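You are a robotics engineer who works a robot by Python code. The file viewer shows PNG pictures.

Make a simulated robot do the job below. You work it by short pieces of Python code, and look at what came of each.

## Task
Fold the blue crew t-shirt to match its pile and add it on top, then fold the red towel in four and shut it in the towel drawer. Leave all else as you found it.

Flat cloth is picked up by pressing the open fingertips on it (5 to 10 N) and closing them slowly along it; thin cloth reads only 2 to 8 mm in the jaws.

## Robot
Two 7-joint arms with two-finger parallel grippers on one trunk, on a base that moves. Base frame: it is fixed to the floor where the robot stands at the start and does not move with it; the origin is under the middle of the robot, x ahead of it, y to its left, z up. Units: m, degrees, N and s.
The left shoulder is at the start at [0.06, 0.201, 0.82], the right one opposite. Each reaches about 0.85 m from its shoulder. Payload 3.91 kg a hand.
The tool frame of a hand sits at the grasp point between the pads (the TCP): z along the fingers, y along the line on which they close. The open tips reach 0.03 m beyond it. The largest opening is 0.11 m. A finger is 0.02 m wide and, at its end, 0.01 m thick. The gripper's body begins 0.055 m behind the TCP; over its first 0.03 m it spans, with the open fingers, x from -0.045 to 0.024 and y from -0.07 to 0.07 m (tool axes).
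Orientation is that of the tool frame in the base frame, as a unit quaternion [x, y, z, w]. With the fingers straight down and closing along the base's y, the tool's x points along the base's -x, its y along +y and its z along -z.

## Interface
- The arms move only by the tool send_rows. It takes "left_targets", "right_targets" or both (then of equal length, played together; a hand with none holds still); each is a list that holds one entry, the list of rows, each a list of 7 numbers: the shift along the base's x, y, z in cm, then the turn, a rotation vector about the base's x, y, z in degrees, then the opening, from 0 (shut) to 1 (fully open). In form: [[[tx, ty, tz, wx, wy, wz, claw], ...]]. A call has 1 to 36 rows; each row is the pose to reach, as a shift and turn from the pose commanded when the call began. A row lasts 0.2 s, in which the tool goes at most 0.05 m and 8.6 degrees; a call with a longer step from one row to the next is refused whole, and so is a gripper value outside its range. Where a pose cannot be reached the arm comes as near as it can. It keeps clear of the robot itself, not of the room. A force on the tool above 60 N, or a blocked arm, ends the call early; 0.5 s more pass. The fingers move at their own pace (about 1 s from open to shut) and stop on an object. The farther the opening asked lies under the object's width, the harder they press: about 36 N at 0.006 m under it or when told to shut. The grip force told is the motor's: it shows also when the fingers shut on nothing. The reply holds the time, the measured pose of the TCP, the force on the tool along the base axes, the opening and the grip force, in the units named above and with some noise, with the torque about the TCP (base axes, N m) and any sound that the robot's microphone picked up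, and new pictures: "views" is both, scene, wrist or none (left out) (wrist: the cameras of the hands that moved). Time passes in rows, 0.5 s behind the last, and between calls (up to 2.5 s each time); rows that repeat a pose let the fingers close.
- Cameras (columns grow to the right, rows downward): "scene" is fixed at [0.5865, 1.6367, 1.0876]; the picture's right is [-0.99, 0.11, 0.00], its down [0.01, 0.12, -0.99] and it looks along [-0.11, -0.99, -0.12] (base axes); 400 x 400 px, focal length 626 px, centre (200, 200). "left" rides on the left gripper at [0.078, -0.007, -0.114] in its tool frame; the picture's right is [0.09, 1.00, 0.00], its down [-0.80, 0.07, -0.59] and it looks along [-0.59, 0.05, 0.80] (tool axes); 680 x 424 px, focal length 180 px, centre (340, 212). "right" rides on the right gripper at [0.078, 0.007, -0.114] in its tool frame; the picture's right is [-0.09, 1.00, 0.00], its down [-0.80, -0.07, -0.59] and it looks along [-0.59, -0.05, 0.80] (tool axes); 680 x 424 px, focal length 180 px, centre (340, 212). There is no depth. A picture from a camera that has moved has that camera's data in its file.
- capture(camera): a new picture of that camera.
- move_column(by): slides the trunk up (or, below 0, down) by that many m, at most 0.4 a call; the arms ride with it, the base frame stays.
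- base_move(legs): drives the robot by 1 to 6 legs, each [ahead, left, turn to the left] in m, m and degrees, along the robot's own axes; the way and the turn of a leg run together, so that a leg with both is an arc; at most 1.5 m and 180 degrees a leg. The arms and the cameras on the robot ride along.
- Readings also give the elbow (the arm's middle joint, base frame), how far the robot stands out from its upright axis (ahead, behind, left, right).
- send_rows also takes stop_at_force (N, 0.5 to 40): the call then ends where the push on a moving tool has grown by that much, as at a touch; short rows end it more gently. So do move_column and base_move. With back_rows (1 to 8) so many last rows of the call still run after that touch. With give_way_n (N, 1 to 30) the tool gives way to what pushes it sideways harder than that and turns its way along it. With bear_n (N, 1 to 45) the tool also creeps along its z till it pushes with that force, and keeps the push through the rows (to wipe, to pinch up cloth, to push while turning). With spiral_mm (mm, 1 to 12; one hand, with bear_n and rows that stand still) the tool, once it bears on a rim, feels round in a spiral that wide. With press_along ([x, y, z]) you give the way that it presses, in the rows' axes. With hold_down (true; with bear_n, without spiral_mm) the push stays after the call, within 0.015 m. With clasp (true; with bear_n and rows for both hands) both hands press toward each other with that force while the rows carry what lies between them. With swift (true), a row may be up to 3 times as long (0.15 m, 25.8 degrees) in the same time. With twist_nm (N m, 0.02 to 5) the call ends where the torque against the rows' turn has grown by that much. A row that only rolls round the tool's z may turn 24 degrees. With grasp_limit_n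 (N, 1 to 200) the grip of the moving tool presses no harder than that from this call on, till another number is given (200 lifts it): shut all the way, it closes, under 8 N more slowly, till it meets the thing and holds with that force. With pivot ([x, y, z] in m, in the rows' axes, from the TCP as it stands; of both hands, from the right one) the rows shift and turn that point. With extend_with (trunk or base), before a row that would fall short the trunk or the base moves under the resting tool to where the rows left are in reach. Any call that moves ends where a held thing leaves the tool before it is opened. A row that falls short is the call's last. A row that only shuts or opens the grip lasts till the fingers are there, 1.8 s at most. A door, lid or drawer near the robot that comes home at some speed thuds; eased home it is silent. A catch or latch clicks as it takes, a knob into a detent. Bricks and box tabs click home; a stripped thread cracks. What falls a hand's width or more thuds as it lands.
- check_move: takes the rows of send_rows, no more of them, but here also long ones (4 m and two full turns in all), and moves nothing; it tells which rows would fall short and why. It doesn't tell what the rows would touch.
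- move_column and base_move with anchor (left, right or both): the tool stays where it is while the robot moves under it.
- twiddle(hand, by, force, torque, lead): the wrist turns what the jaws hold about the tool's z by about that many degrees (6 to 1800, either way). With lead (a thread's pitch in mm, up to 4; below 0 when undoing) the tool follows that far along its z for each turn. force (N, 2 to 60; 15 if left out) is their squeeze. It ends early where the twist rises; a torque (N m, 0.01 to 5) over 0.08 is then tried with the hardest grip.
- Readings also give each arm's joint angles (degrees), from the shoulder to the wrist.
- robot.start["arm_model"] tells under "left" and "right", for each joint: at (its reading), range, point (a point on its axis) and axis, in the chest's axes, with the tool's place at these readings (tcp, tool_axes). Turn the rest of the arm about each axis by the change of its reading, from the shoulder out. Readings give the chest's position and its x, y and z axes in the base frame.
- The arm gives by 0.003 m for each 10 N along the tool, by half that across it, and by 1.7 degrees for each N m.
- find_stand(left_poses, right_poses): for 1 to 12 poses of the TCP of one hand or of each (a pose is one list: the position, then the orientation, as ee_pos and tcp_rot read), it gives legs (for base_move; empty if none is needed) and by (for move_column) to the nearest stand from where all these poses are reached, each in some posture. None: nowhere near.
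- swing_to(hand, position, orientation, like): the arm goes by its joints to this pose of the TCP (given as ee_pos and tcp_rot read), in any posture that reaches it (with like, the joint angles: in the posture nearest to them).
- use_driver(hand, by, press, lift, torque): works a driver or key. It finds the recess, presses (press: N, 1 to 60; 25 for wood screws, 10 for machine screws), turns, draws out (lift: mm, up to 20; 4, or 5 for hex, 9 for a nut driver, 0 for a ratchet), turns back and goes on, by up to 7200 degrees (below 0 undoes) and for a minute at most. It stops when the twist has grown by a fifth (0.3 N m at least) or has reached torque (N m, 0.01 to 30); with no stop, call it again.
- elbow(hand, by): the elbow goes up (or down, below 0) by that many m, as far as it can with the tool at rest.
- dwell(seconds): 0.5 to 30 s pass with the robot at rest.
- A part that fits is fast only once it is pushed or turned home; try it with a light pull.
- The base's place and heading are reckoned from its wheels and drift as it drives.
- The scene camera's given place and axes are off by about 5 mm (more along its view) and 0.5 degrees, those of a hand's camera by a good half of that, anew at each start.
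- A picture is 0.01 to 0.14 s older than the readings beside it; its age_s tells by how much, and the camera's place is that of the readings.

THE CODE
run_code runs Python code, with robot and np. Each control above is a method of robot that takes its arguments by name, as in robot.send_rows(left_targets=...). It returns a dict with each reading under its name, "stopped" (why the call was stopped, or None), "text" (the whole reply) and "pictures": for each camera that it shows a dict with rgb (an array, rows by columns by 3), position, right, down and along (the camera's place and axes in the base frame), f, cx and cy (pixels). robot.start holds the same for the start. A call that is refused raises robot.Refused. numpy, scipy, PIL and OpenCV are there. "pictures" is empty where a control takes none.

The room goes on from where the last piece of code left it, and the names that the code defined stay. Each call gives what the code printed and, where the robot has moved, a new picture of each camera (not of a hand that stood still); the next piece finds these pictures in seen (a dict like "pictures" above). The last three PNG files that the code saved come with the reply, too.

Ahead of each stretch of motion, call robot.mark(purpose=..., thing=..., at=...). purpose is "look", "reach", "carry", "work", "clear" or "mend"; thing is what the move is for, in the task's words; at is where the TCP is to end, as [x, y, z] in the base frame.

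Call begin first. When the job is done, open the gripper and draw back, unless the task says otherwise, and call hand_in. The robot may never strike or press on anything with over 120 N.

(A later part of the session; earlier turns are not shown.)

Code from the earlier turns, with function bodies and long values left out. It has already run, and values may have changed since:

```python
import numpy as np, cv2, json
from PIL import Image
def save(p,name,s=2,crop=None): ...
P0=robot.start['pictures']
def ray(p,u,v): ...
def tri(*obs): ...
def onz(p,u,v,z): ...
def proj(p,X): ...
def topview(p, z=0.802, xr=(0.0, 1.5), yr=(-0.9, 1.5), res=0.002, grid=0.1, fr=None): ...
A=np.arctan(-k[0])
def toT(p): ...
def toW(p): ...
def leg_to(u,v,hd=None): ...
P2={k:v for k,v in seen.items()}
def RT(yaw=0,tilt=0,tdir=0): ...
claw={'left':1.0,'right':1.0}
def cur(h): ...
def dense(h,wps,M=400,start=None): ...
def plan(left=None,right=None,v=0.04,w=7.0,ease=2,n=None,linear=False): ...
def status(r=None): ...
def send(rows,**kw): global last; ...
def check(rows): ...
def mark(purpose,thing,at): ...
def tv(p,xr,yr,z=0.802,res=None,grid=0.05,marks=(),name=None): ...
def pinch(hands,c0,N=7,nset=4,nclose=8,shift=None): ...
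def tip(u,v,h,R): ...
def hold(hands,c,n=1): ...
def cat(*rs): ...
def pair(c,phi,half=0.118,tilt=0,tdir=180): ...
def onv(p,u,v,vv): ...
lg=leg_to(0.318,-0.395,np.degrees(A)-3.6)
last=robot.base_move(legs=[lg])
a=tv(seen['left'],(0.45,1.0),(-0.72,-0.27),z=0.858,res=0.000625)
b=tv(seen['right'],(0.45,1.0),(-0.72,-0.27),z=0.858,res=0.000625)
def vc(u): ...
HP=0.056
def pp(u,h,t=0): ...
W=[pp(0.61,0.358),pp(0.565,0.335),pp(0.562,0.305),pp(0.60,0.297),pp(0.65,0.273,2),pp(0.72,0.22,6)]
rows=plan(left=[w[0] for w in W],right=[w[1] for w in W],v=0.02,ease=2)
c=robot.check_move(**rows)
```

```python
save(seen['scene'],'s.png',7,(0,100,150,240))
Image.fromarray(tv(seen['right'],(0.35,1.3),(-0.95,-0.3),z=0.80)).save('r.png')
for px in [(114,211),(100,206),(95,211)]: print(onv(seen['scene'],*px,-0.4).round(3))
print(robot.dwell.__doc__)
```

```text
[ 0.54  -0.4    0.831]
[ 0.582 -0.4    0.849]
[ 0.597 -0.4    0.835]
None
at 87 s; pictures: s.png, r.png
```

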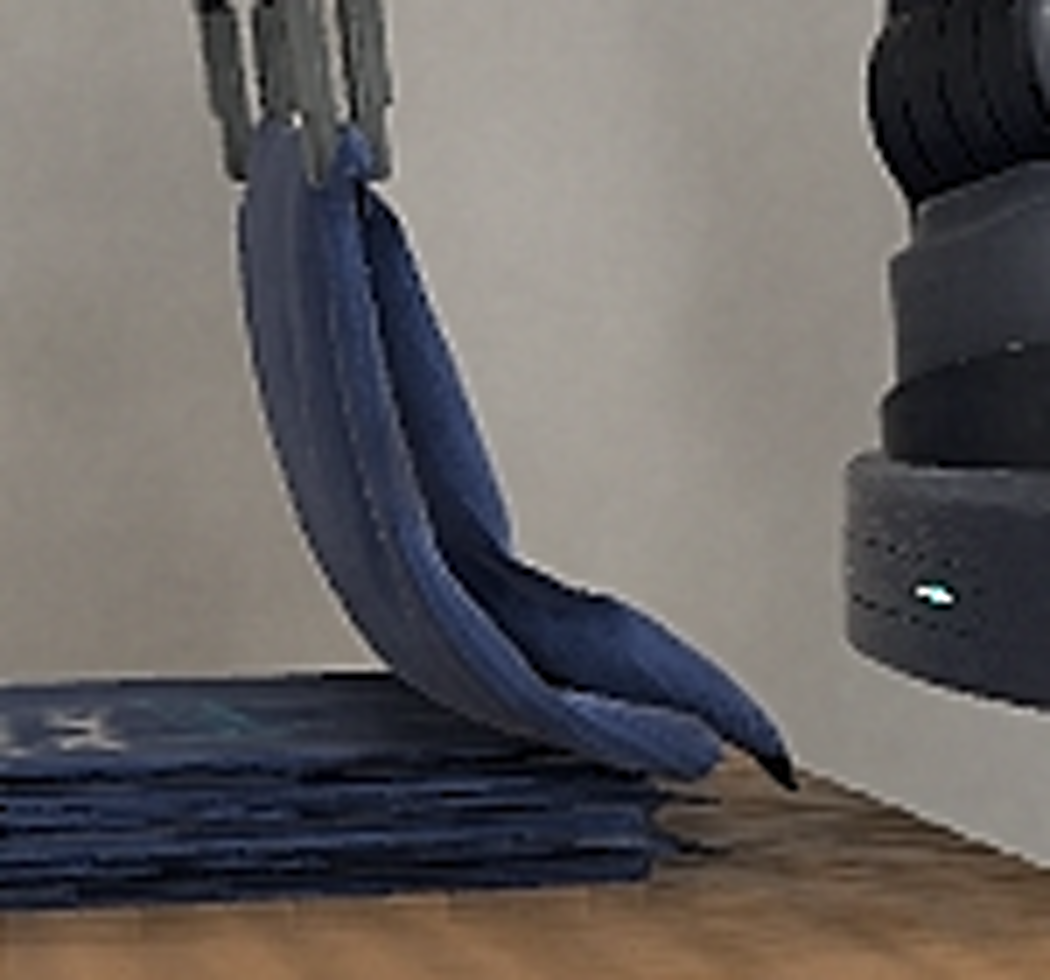

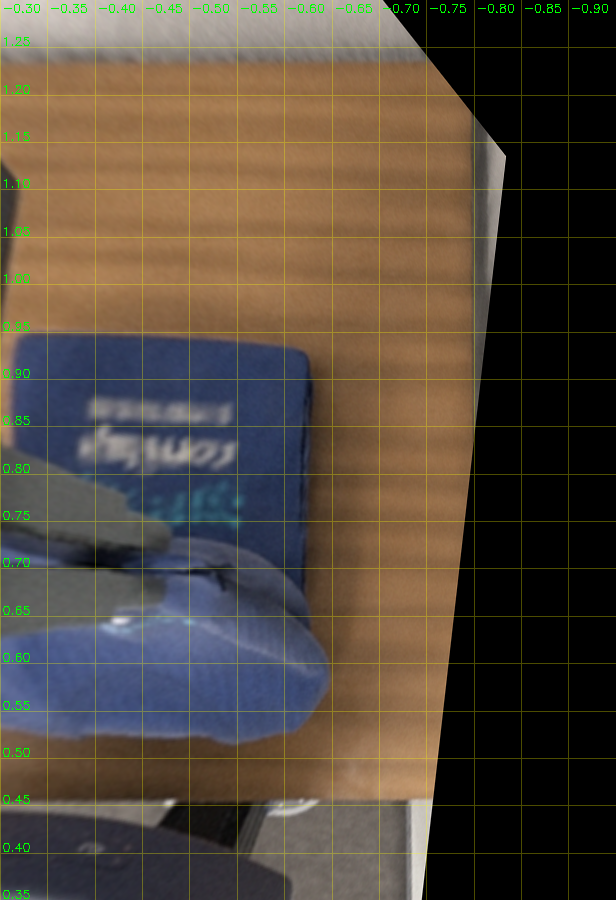

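```python
W=[pp(0.805,0.135,12),pp(0.865,0.062,19),pp(0.892,0.032,22)]
rows=plan(left=[w[0] for w in W],right=[w[1] for w in W],v=0.02,ease=2)
c=robot.check_move(**rows);print(len(rows['left_targets'][0]),c['text'])
if 'every row' in c['text']:
    mark('carry','blue crew t-shirt',W[-1][0][0])
    send(rows);status()
```

```text
16 every row is in reach
left T [ 0.9092 -0.3784  0.9179] x [ 0.05  1.   -0.  ] z [-0.37  0.02 -0.93] F [-0.4 -0.1 -0.3] w 0.0074 g 11.4 q [-10.6, 80.7, 11.8, 32.3, -23.7, 94.7, -67.0] elb [ 0.71 -0.25  1.19]
right T [ 0.8965 -0.6142  0.9178] x [-0.05 -1.   -0.01] z [-0.38  0.03 -0.93] F [ 0.2  0.6 -0.3] w 0.007 g 9.5 q [-7.5, 71.6, -21.4, 43.2, 0.7, 88.6, -89.8] elb [ 0.68 -0.61  1.23]
base [ 0.319 -0.387] -3.1 chest z 1.1191 stopped None
  > left joints allow a turn about the tool's z of: [110.0, -250.0]
  > right joints allow a turn about the tool's z of: [280.0, -90.0]
at 92 s; pictures: scene, right, left
```

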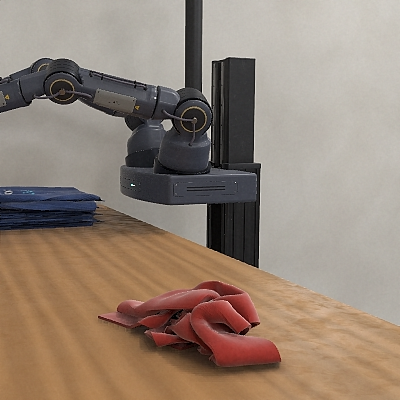

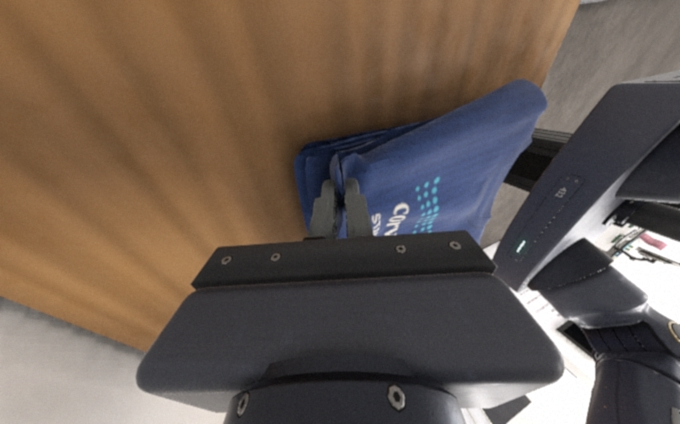

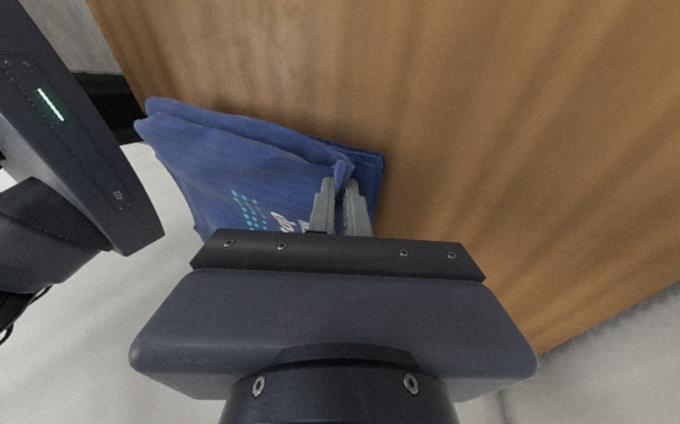

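```python
save(seen['scene'],'s.png',8,(0,165,130,245))
a=tv(seen['left'],(0.45,1.0),(-0.52,-0.27),z=0.872,res=0.000625)
b=tv(seen['right'],(0.45,1.0),(-0.72,-0.47),z=0.872,res=0.000625)
Image.fromarray(np.hstack([a,b])).save('l.png')
```

```text
at 92 s; pictures: s.png, l.png
```

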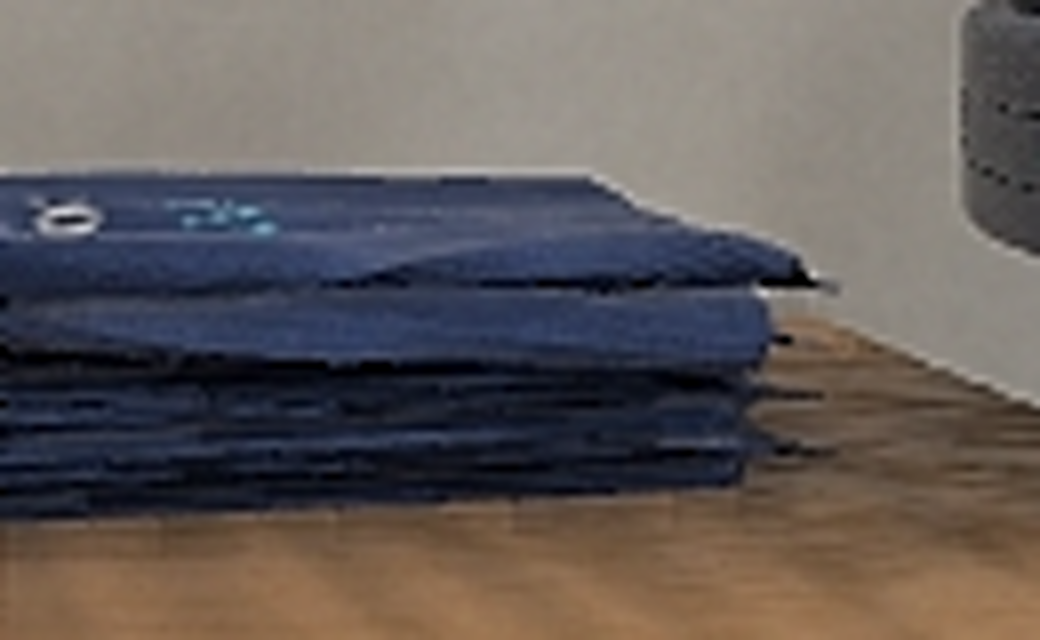

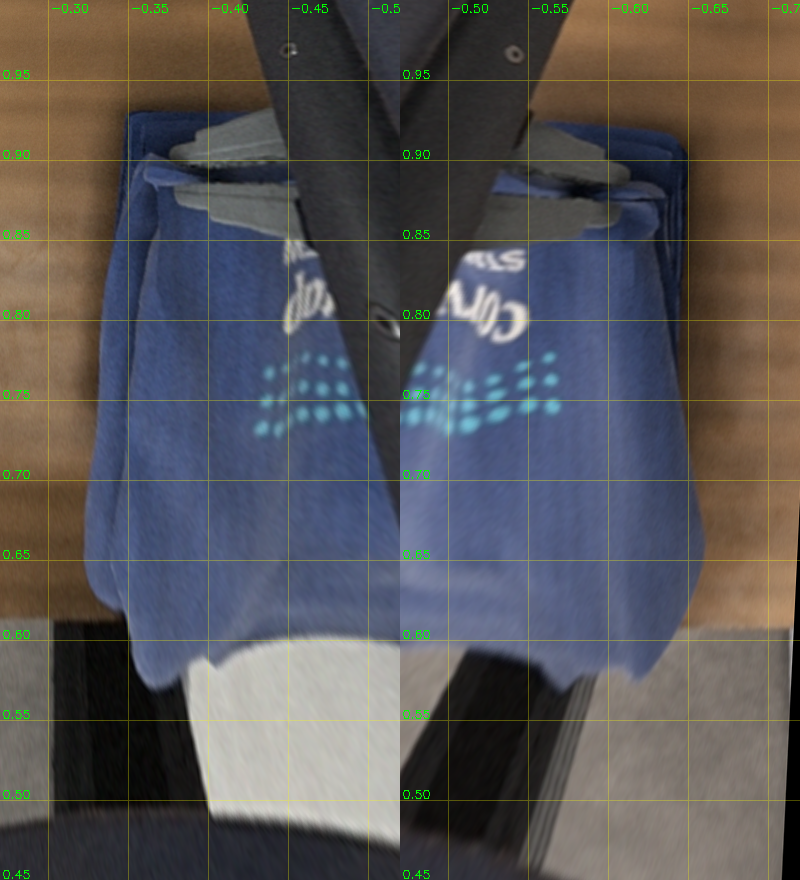

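```python
h0=hold(['left','right'],0.32,2)
claw['left']=claw['right']=0.32
pl,_=cur('left');pr,_=cur('right')
rows=plan(left=[(pl+[0.010,0,0.03],RT(-93,19,177),.34),([0.89,-0.378,1.02],RT(-93,6,177),.4),([0.76,-0.38,1.10],RT(-93),.4)],
          right=[(pr+[0.010,0,0.03],RT(87,19,177),.34),([0.88,-0.60,1.02],RT(87,6,177),.4),([0.76,-0.58,1.10],RT(87),.4)],v=0.035)
rows=cat(h0,rows)
c=robot.check_move(**rows);print(c['text'])
if 'every row' in c['text']:
    mark('clear','blue crew t-shirt',[0.76,-0.38,1.10])
    send(rows);status()
```

```text
every row is in reach
left T [ 0.7604 -0.3796  1.0995] x [ 0.05  1.   -0.01] z [-0.01 -0.01 -1.  ] F [0.1 0.1 0.1] w 0.0433 g 0.1 q [-20.6, 32.7, 13.8, 91.0, -25.3, 70.5, -45.5] elb [ 0.56 -0.16  1.41]
right T [ 0.7604 -0.5802  1.0993] x [-0.06 -1.    0.01] z [-0.   -0.01 -1.  ] F [ 0.4  0.1 -0.7] w 0.0433 g 0.2 q [-34.2, 24.3, -27.0, 96.4, -10.3, 65.3, -76.1] elb [ 0.48 -0.63  1.44]
base [ 0.319 -0.387] -3.1 chest z 1.1198 stopped None
  > left joints allow a turn about the tool's z of: [140.0, -280.0]
  > right joints allow a turn about the tool's z of: [310.0, -100.0]
at 96 s; pictures: scene, right, left
```

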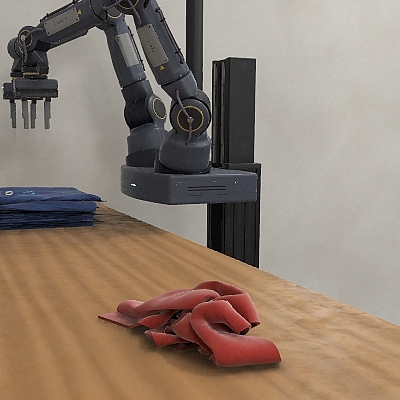

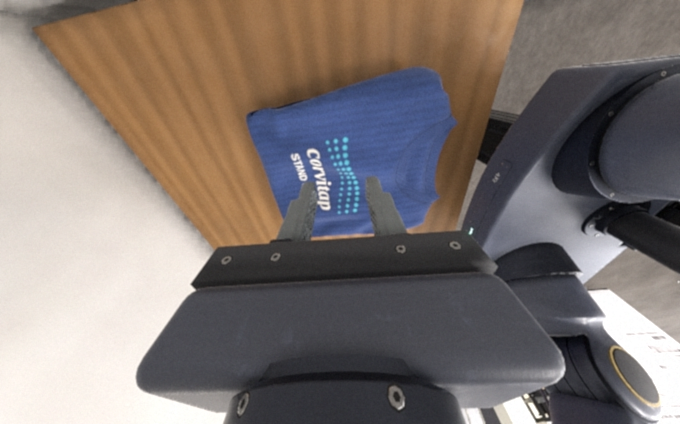

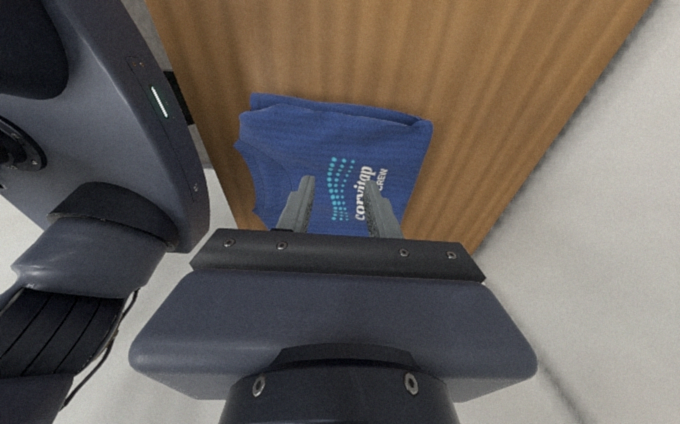

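```python
P5=dict(seen)
pile=[(0.916,-0.362),(0.902,-0.632),(0.59,-0.62),(0.563,-0.553),(0.567,-0.411),(0.60,-0.342)]
def ov(im,poly,xr,yr,res,col=(0,255,255)):
    pts=np.array([[(yr[1]-p[1])/res,(xr[1]-p[0])/res] for p in poly]).astype(np.int32)
    cv2.polylines(im,[pts],True,col,1);return im
xr,yr,res=(0.48,1.0),(-0.72,-0.27),0.000625
a=ov(tv(seen['left'],xr,yr,z=0.88,res=res),pile,xr,yr,res)
b=ov(tv(seen['right'],xr,yr,z=0.88,res=res),pile,xr,yr,res)
Image.fromarray(np.hstack([a,b])).save('l.png')
save(seen['scene'],'s.png',8,(0,165,130,245))
print(toT(tri((seen['left'],341,159),(seen['right'],338,213))[0]))
```

```text
[ 0.77499813 -0.42060355  0.8917    ]
at 96 s; pictures: l.png, s.png
```

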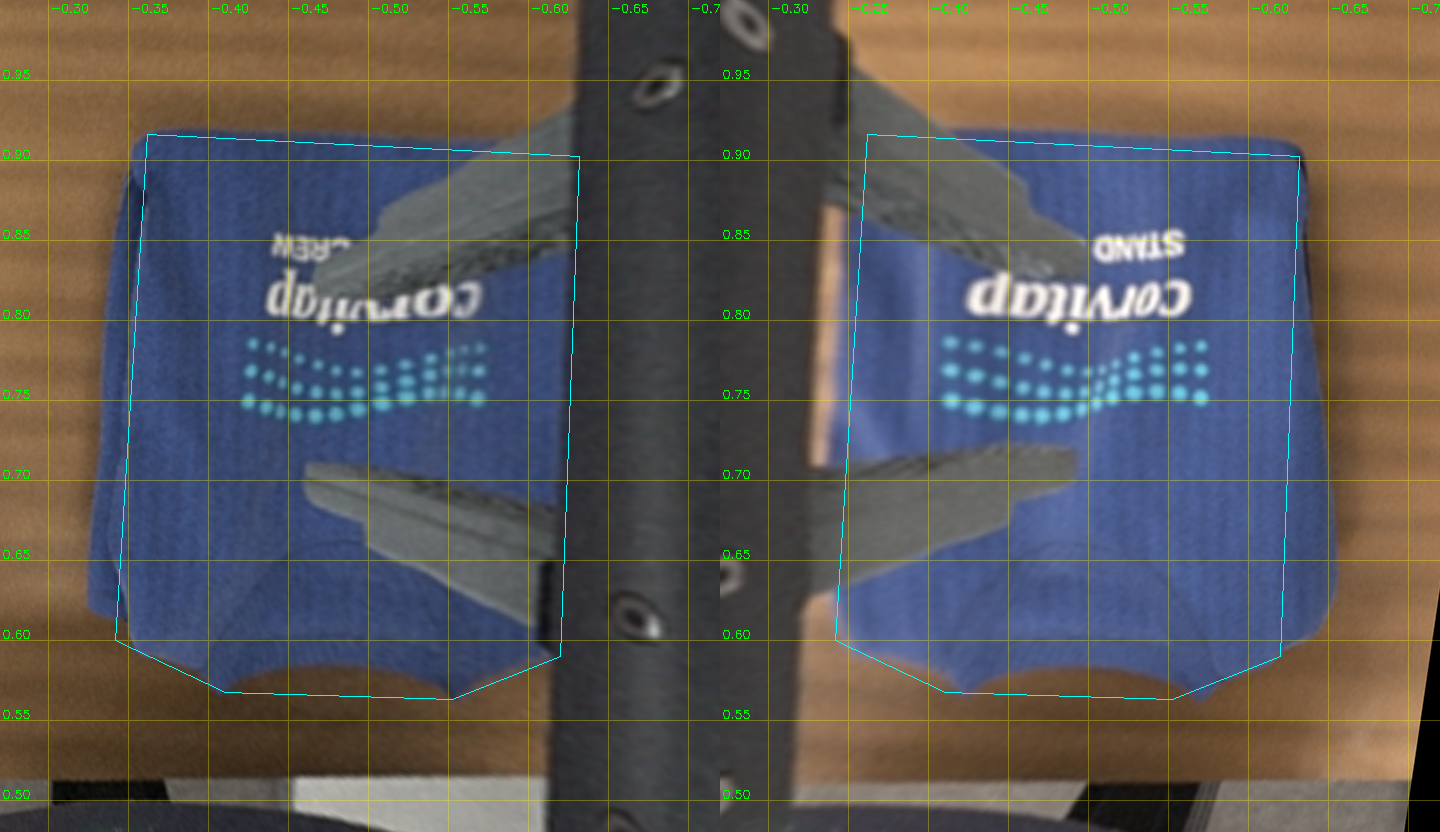

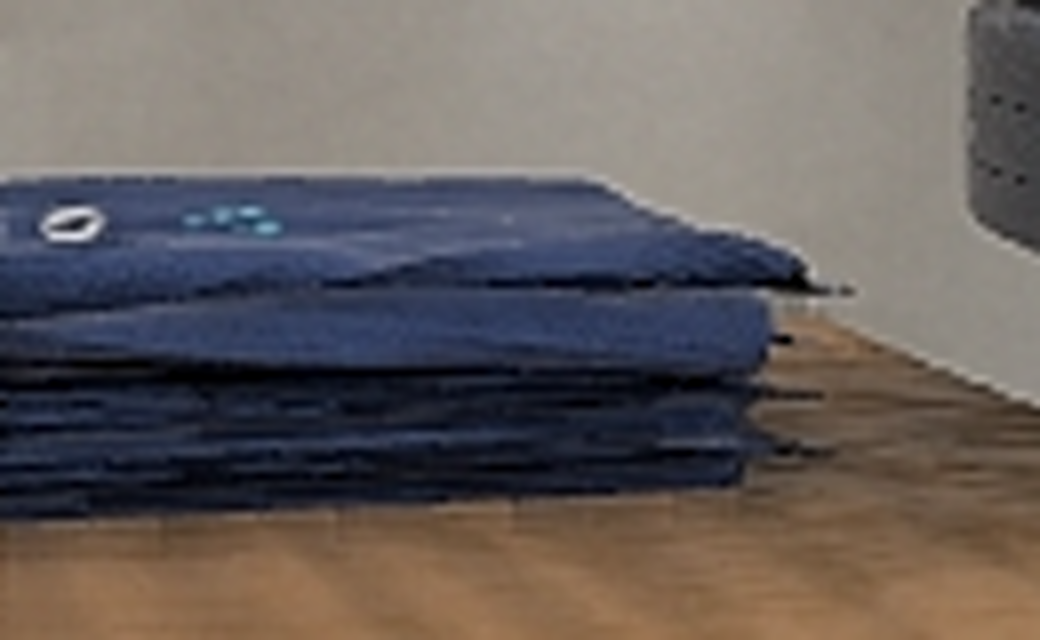

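```python
Rl,Rr=RT(-93),RT(87)
rows=plan(left=[([0.70,-0.312,0.97],Rl,.8),([0.69,-0.303,0.884],Rl,.8)],right=[([0.69,-0.668,0.97],Rr,.55),([0.672,-0.677,0.884],Rr,.55)],v=0.03)
c=robot.check_move(**rows);print(c['text'])
if 'every row' in c['text']:
    mark('reach','blue crew t-shirt',[0.69,-0.303,0.884])
    send(rows);status()
    if 'leant' not in last['text'] and last['stopped'] is None:
        mark('work','blue crew t-shirt',[0.688,-0.342,0.884])
        send(plan(left=[([0.688,-0.342,0.884],)],right=[([0.674,-0.628,0.884],)],v=0.008));status()
```

```text
every row is in reach
left T [ 0.6899 -0.3033  0.8844] x [0.05 1.   0.01] z [-0.    0.01 -1.  ] F [0.2 0.2 0. ] w 0.0884 g 0.1 q [-16.0, 44.7, -1.0, 120.5, -44.7, 27.7, -32.4] elb [ 0.62 -0.18  1.37]
right T [ 0.6718 -0.6773  0.8837] x [-0.05 -1.   -0.  ] z [-0.01  0.   -1.  ] F [0.3 0.4 0. ] w 0.0603 g 0.0 q [-9.0, 37.3, -27.5, 121.8, -9.4, 20.0, -94.0] elb [ 0.57 -0.66  1.38]
base [ 0.319 -0.387] -3.1 chest z 1.1195 stopped None
  > left joints allow a turn about the tool's z of: [160.0, -300.0]
  > right joints allow a turn about the tool's z of: [340.0, -120.0]
left T [ 0.6878 -0.3357  0.8843] x [0.07 1.   0.04] z [-0.01  0.04 -1.  ] F [ 1.3 18.7  4. ] w 0.0881 g 0.0 q [-20.7, 47.8, 0.3, 117.5, -43.3, 30.8, -29.4] elb [ 0.62 -0.21  1.36]
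right T [ 0.6736 -0.6358  0.8861] x [-0.03 -1.    0.02] z [-0.01 -0.02 -1.  ] F [ -0.6 -24.8   5.6] w 0.0599 g 0.2 q [-18.5, 40.1, -29.1, 123.0, -9.2, 19.8, -86.8] elb [ 0.57 -0.63  1.39]
base [ 0.319 -0.387] -3.1 chest z 1.1196 stopped None
  > left joints allow a turn about the tool's z of: [160.0, -290.0]
  > right joints allow a turn about the tool's z of: [330.0, -130.0]
at 100 s; pictures: scene, right, left
```

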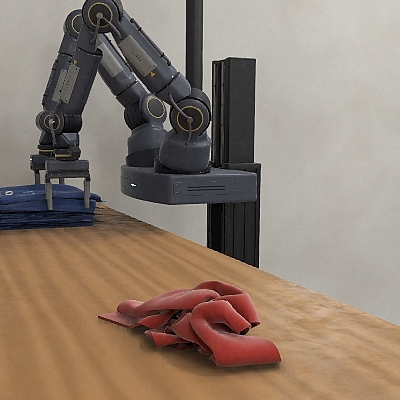

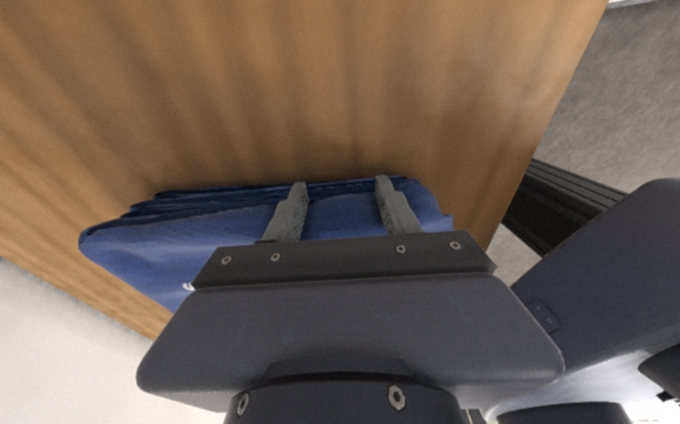

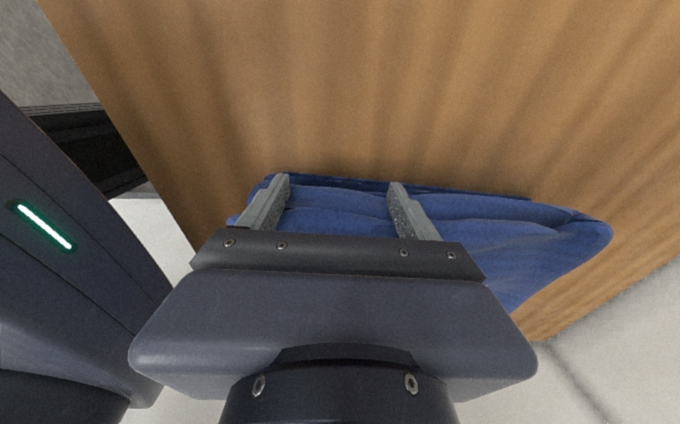

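```python
rows=plan(left=[([0.69,-0.312,0.888],Rl,.8),([0.71,-0.312,0.97],Rl,.7),([0.76,-0.34,1.12],Rl,.6)],right=[([0.674,-0.662,0.888],Rr,.55),([0.71,-0.66,0.97],Rr,.55),([0.76,-0.58,1.12],Rr,.6)],v=0.03)
mark('clear','blue crew t-shirt',[0.76,-0.34,1.12])
send(rows);status()
```

```text
left T [ 0.7596 -0.3466  1.1203] x [ 0.03  1.   -0.03] z [ 0.01 -0.03 -1.  ] F [0.  0.1 0.1] w 0.0673 g 0.1 q [-16.2, 27.1, 15.2, 93.0, -24.3, 71.6, -48.6] elb [ 0.54 -0.13  1.42]
right T [ 0.7604 -0.5721  1.1187] x [-0.07 -1.   -0.02] z [ 0.01  0.02 -1.  ] F [ 0.9  0.5 -0.5] w 0.0644 g 0.0 q [-35.9, 22.9, -27.5, 94.6, -8.8, 68.0, -75.7] elb [ 0.47 -0.63  1.44]
base [ 0.319 -0.387] -3.1 chest z 1.119 stopped None
  > left joints allow a turn about the tool's z of: [150.0, -290.0]
  > right joints allow a turn about the tool's z of: [310.0, -110.0]
at 103 s; pictures: scene, right, left
```

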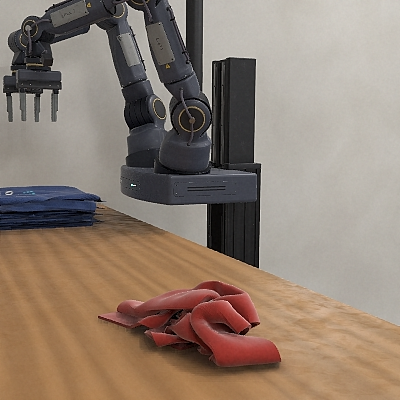

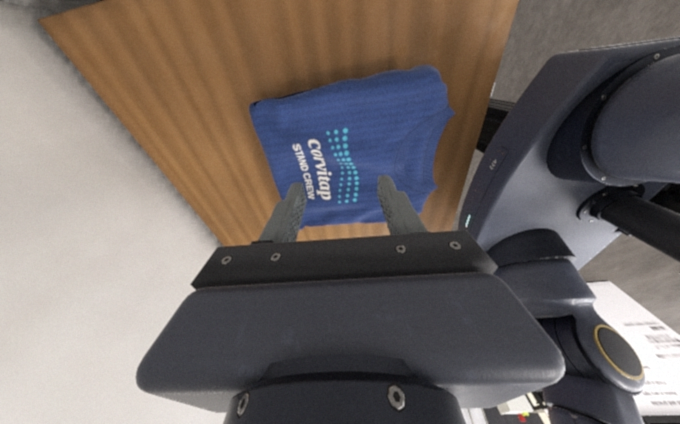

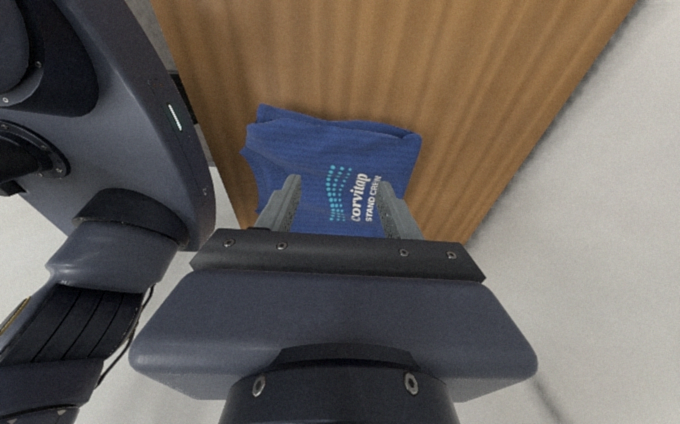

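```python
xr,yr,res=(0.48,1.0),(-0.72,-0.27),0.000625
a=ov(tv(seen['left'],xr,yr,z=0.875,res=res),pile,xr,yr,res)
b=ov(tv(seen['right'],xr,yr,z=0.875,res=res),pile,xr,yr,res)
Image.fromarray(np.hstack([a,b])).save('l.png')
save(seen['scene'],'s.png',8,(0,165,130,245))
```

```text
at 103 s; pictures: l.png, s.png
```

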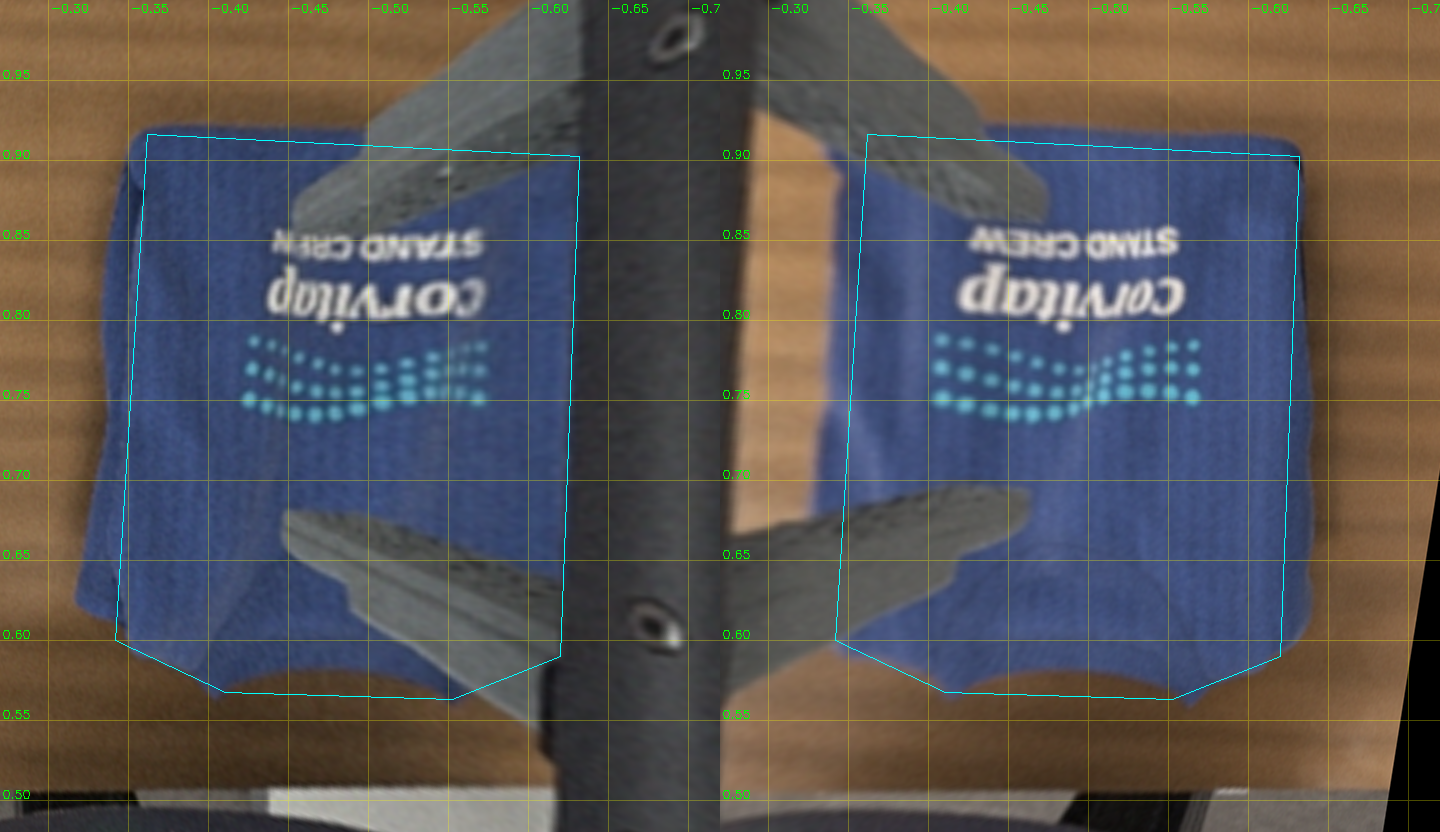

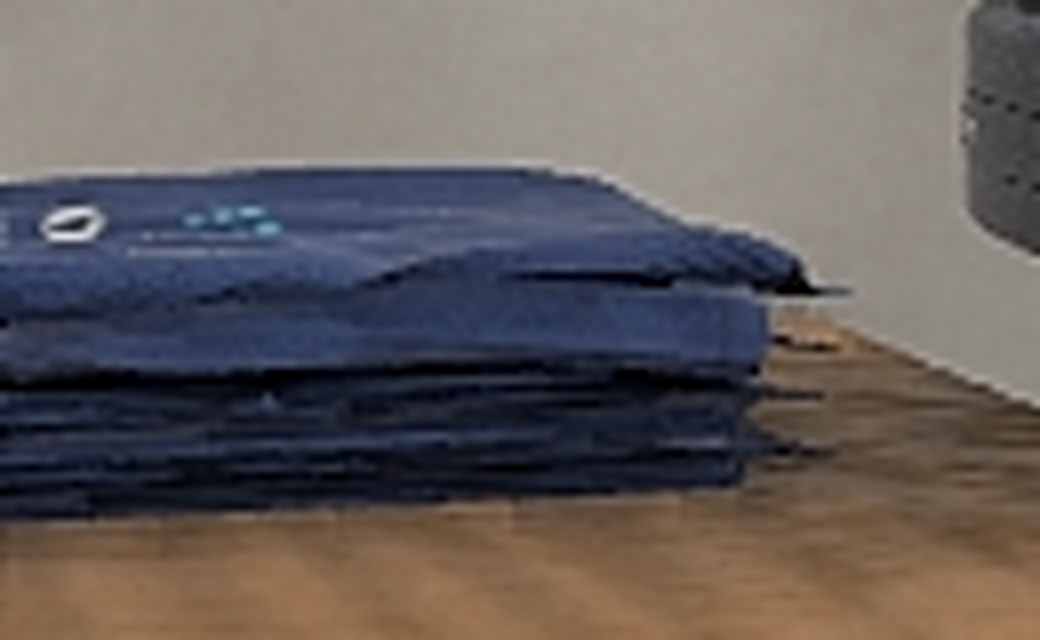

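```python
lg=leg_to(0.30,0.46,np.degrees(A));print(lg)
mark('reach','red towel',[0.735,0.53,1.12])
last=robot.base_move(legs=[lg]);status()
```

```text
[-0.04186738966549893, 0.8460101347930121, 3.064376493780447]
left T [0.7332 0.5088 1.1201] x [-0.03  1.   -0.03] z [ 0.01 -0.03 -1.  ] F [-0.1  0.   0.3] w 0.0673 g 0.1 q [-16.2, 27.1, 15.2, 93.0, -24.4, 71.5, -48.5] elb [0.5  0.71 1.42]
right T [0.7489 0.2836 1.1187] x [-0.   -1.   -0.02] z [ 0.01  0.02 -1.  ] F [ 0.4  0.2 -0.2] w 0.0644 g 0.1 q [-35.9, 23.0, -27.5, 94.5, -8.8, 68.0, -75.8] elb [0.46 0.21 1.44]
base [0.294 0.441] 0.4 chest z 1.119 stopped None
at 108 s; pictures: scene, right, left
```

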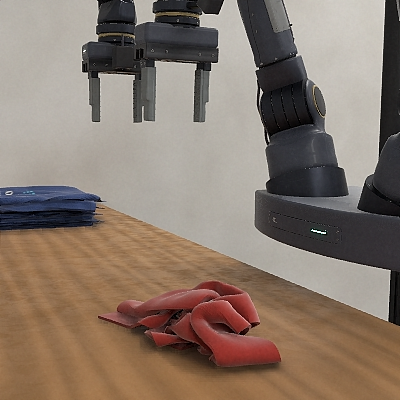

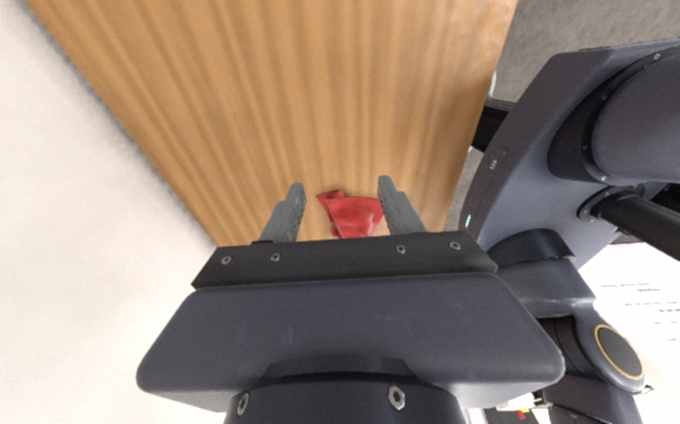

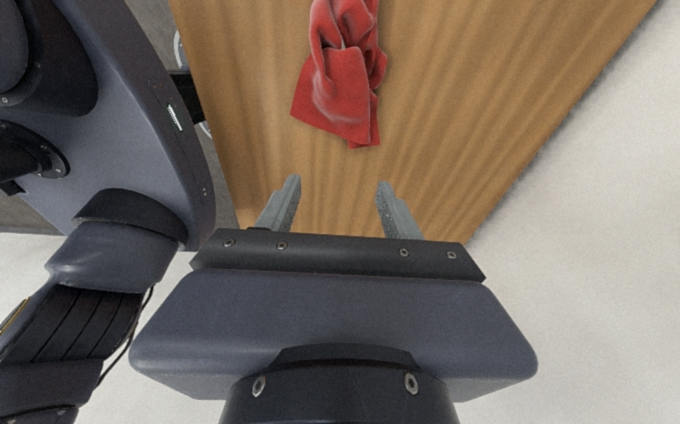

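```python
P6=dict(seen)
def enh(im):
    im=im.astype(np.float32)/255
    return (np.clip(im**0.75*1.1,0,1)*255).astype(np.uint8)
def multi(cam,n=6):
    ims=[robot.capture(camera=cam)['pictures'][cam] for i in range(n)]
    p=dict(ims[0]);p['rgb']=np.mean([i['rgb'].astype(np.float32) for i in ims],0).round().astype(np.uint8);return p
Ls=multi('left');Ss=multi('scene')
save(enh(Ls['rgb']),'l.png',7,(270,0,410,160))
save(enh(Ss['rgb']),'s.png',7,(90,265,290,380))
a=tv(P2['left'],(0.6,0.9),(0.42,0.78),z=0.82,res=0.0005,grid=0.05);b=tv(P2['right'],(0.6,0.9),(0.42,0.78),z=0.82,res=0.0005)
c=tv(P0['left'],(0.6,0.9),(0.42,0.78),z=0.82,res=0.0005);d=tv(Ls,(0.6,0.9),(0.42,0.78),z=0.82,res=0.0005)
Image.fromarray(enh(np.vstack([np.hstack([a,b]),np.hstack([c,d])]))).save('r.png')
```

```text
at 108 s; pictures: l.png, s.png, r.png
```

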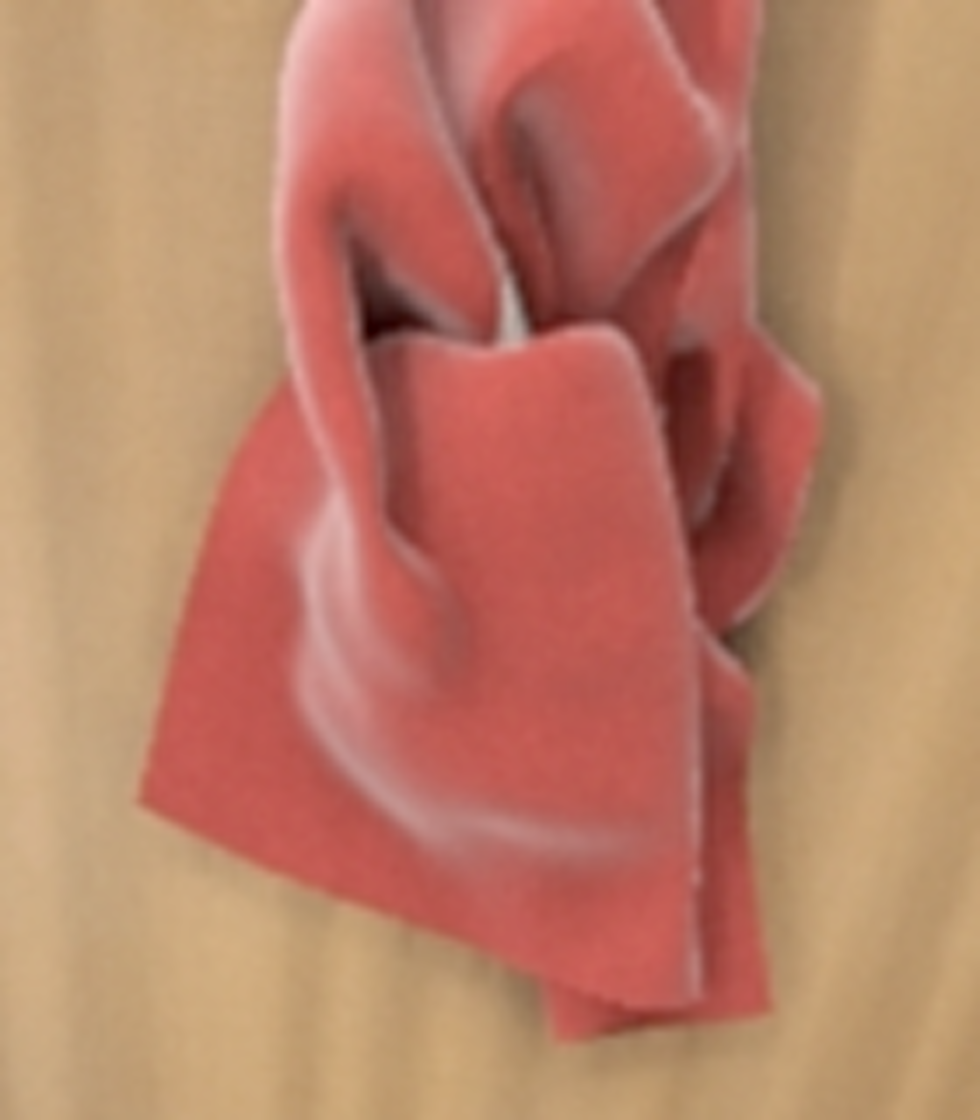

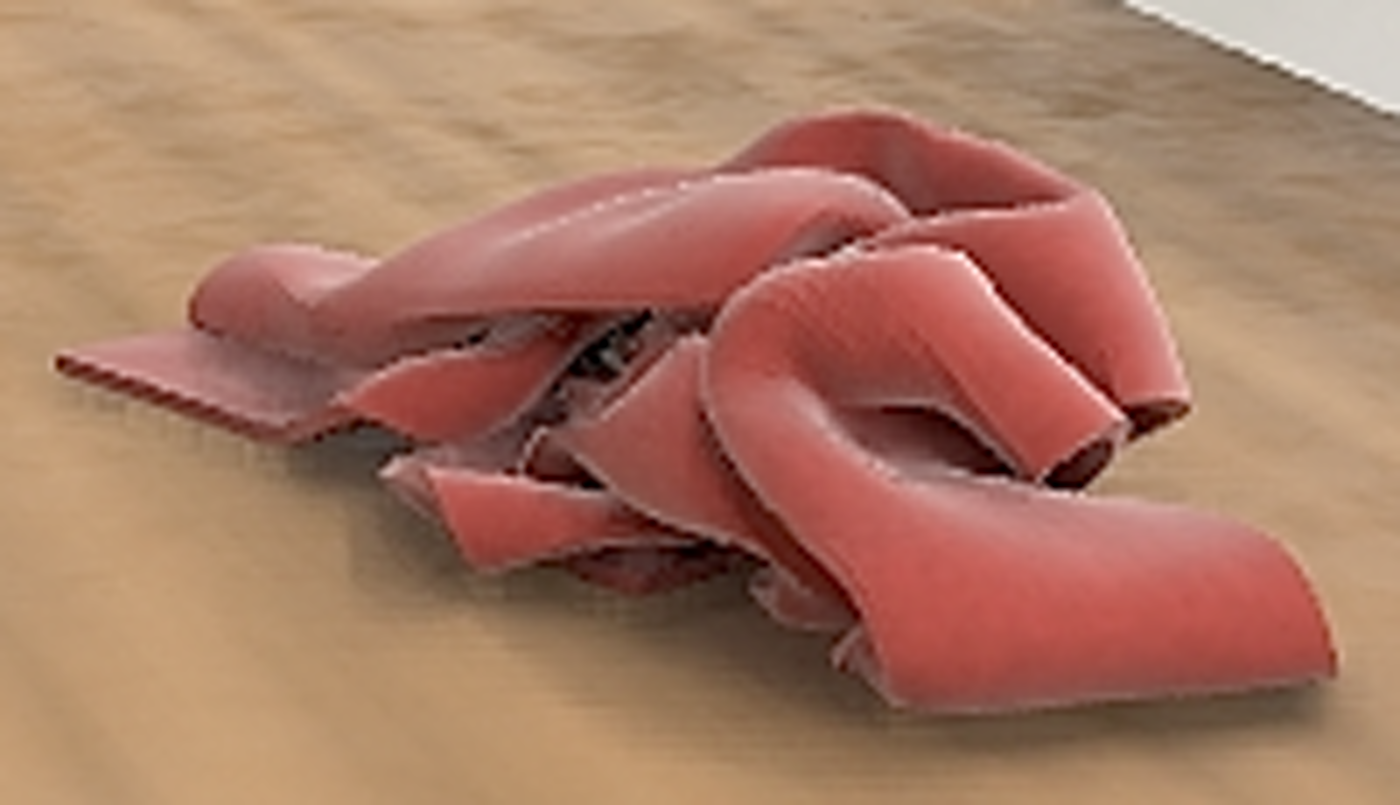

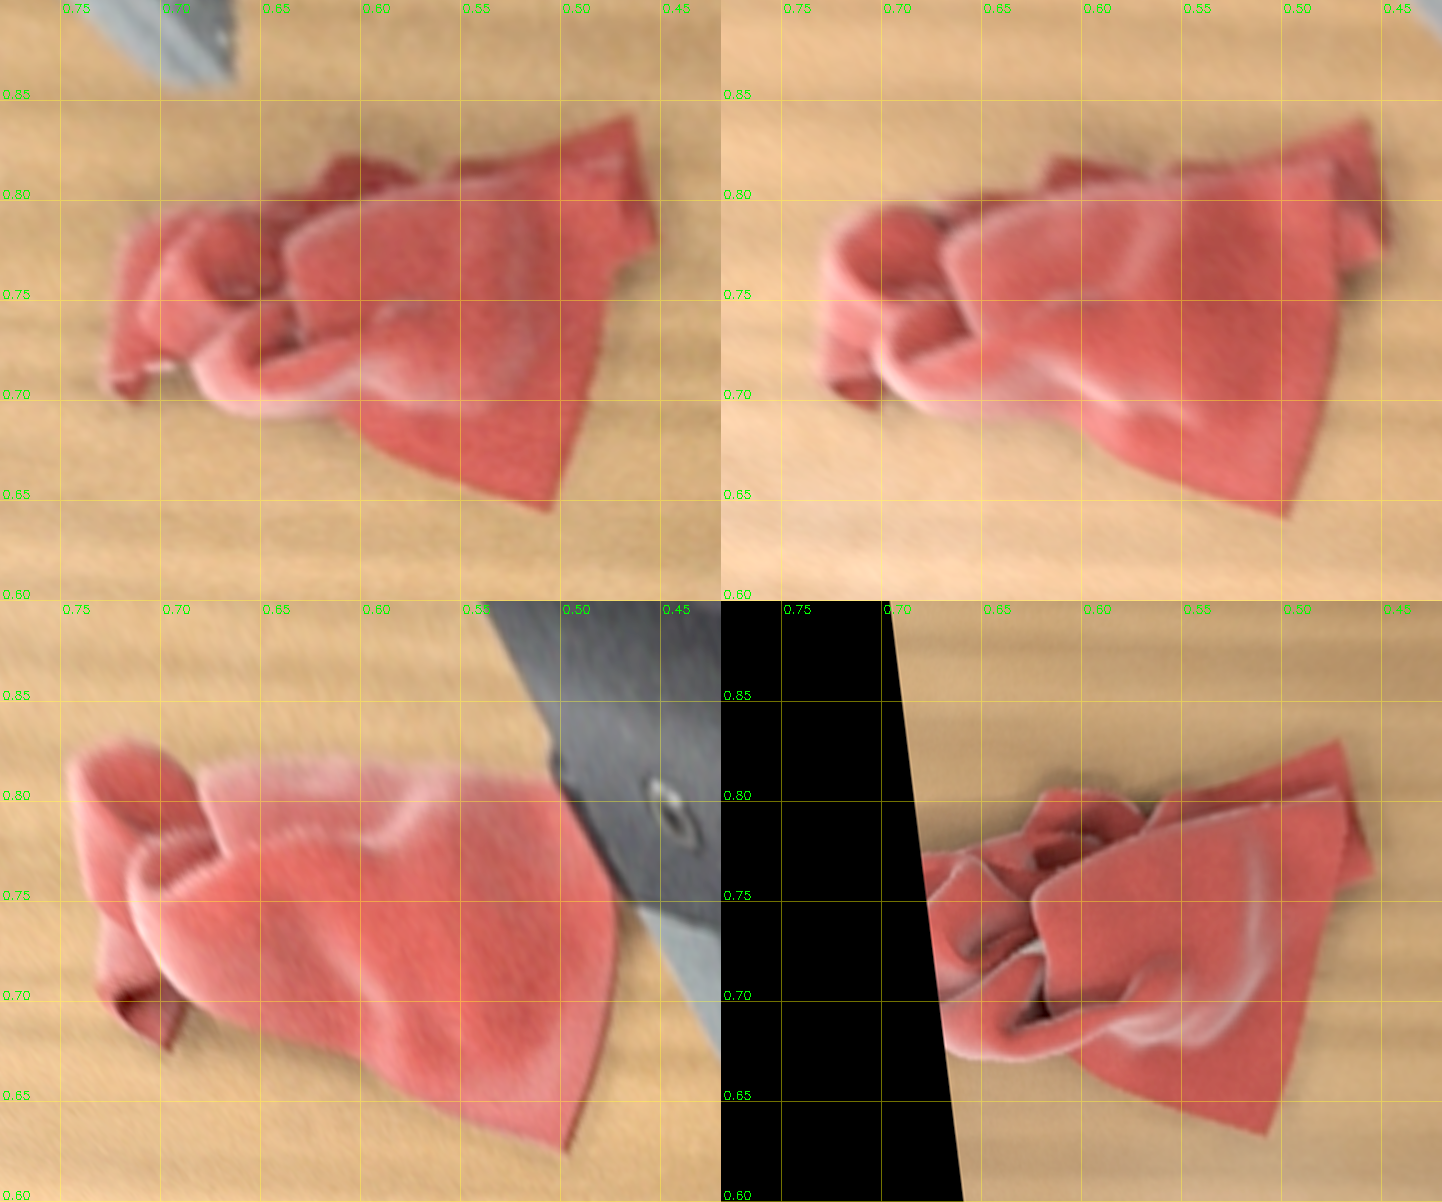

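```python
cA=onz(Ls,270+140/7,801/7,0.804);cB=onz(Ls,270+772/7,1011/7,0.804)
print(toT(cA),toT(cB))
Rl,Rr=RT(-17),RT(196)
rows=plan(left=[([0.67,0.53,1.0],RT(-35),.5),([0.652,0.526,0.885],Rl,.42)],right=[([0.82,0.44,1.02],RT(165),.5),([0.818,0.488,0.885],Rr,.42)],v=0.035)
c=robot.check_move(**rows);print(c['text'])
if 'every row' in c['text']:
    mark('reach','red towel',[0.652,0.526,0.885])
    send(rows);status()
```

```text
[0.62984095 0.50518488 0.804     ] [0.83522121 0.46697651 0.804     ]
every row is in reach
left T [0.6518 0.5262 0.8848] x [-0.96  0.3   0.  ] z [-0. -0. -1.] F [0.2 0.  0.3] w 0.0474 g 0.2 q [-27.7, 46.3, -10.3, 121.2, -30.4, 22.8, 31.3] elb [0.57 0.62 1.38]
right T [0.8175 0.4885 0.8852] x [ 0.96  0.28 -0.  ] z [-0. -0. -1.] F [ 0.4  0.4 -0.5] w 0.0451 g 0.0 q [-25.9, 67.4, -0.8, 72.9, -22.5, 50.9, -153.9] elb [0.64 0.33 1.29]
base [0.294 0.441] 0.4 chest z 1.1195 stopped None
  > left joints allow a turn about the tool's z of: [240.0, -220.0]
  > right joints allow a turn about the tool's z of: [250.0, -30.0]
at 112 s; pictures: scene, right, left
```

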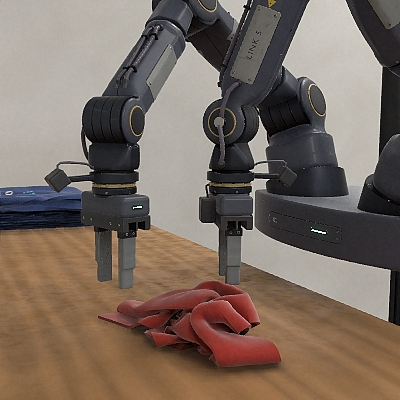

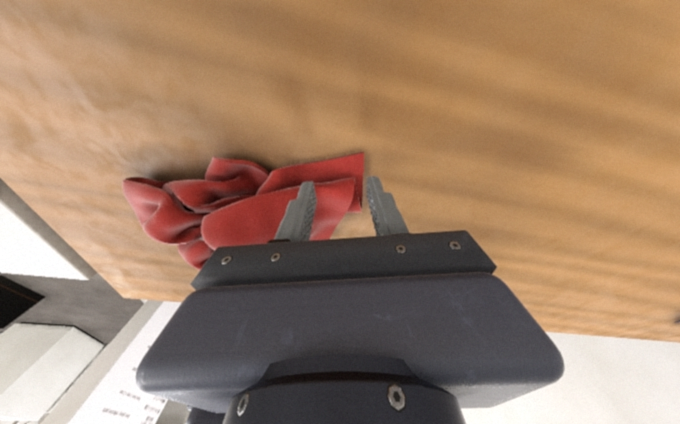

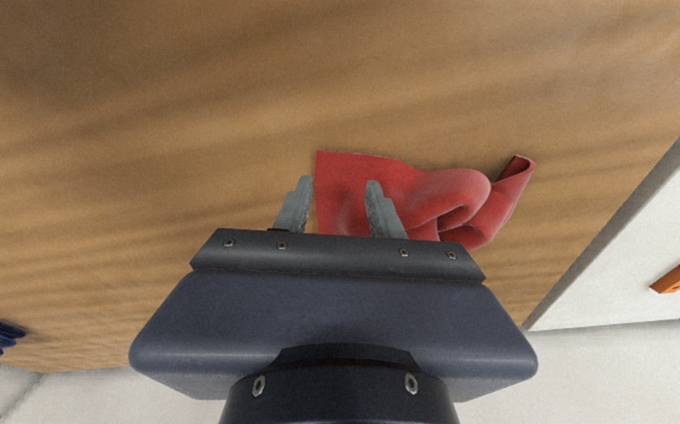

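```python
P7=dict(seen)
def fingers(c,yaw,w):
    y=np.array([-np.sin(np.radians(yaw)),np.cos(np.radians(yaw))]);x=np.array([y[1],-y[0]]);c=np.array(c[:2])
    return [[c+s*y*a+x*b for a,b in ((w/2,-.01),(w/2,.01),(w/2+.01,.01),(w/2+.01,-.01))] for s in (1,-1)]
def show_f(p,xr,yr,c,yaw,w,z=0.804,res=0.0003):
    im=enh(tv(p,xr,yr,z=z,res=res,grid=0.02))
    for f in fingers(c,yaw,w): ov(im,f,xr,yr,res)
    return im
a=show_f(seen['left'],(0.58,0.78),(0.42,0.64),(0.652,0.530),-17,0.044)
b=show_f(seen['right'],(0.70,0.90),(0.42,0.64),(0.818,0.494),16,0.044)
Image.fromarray(np.hstack([a,b])).save('l.png')
save(enh(seen['right']['rgb']),'r.png',5,(110,130,400,280))
print('B',toT(tri((seen['right'],363.5,153),(Ls,270+772/7,1011/7))[0]),'A',toT(tri((seen['left'],317,150.5),(Ls,270+140/7,801/7))[0]))
print('fold',toT(tri((seen['right'],354.5,178),(Ls,270+698/7,1000/7))[0]),toT(tri((seen['right'],361,208),(Ls,270+557/7,1042/7))[0]))
```

```text
B [0.83522923 0.46707659 0.8038    ] A [0.62995665 0.50553576 0.8043    ]
fold [0.80835045 0.47057961 0.8121    ] [0.7655058  0.45035943 0.8063    ]
at 112 s; pictures: l.png, r.png
```

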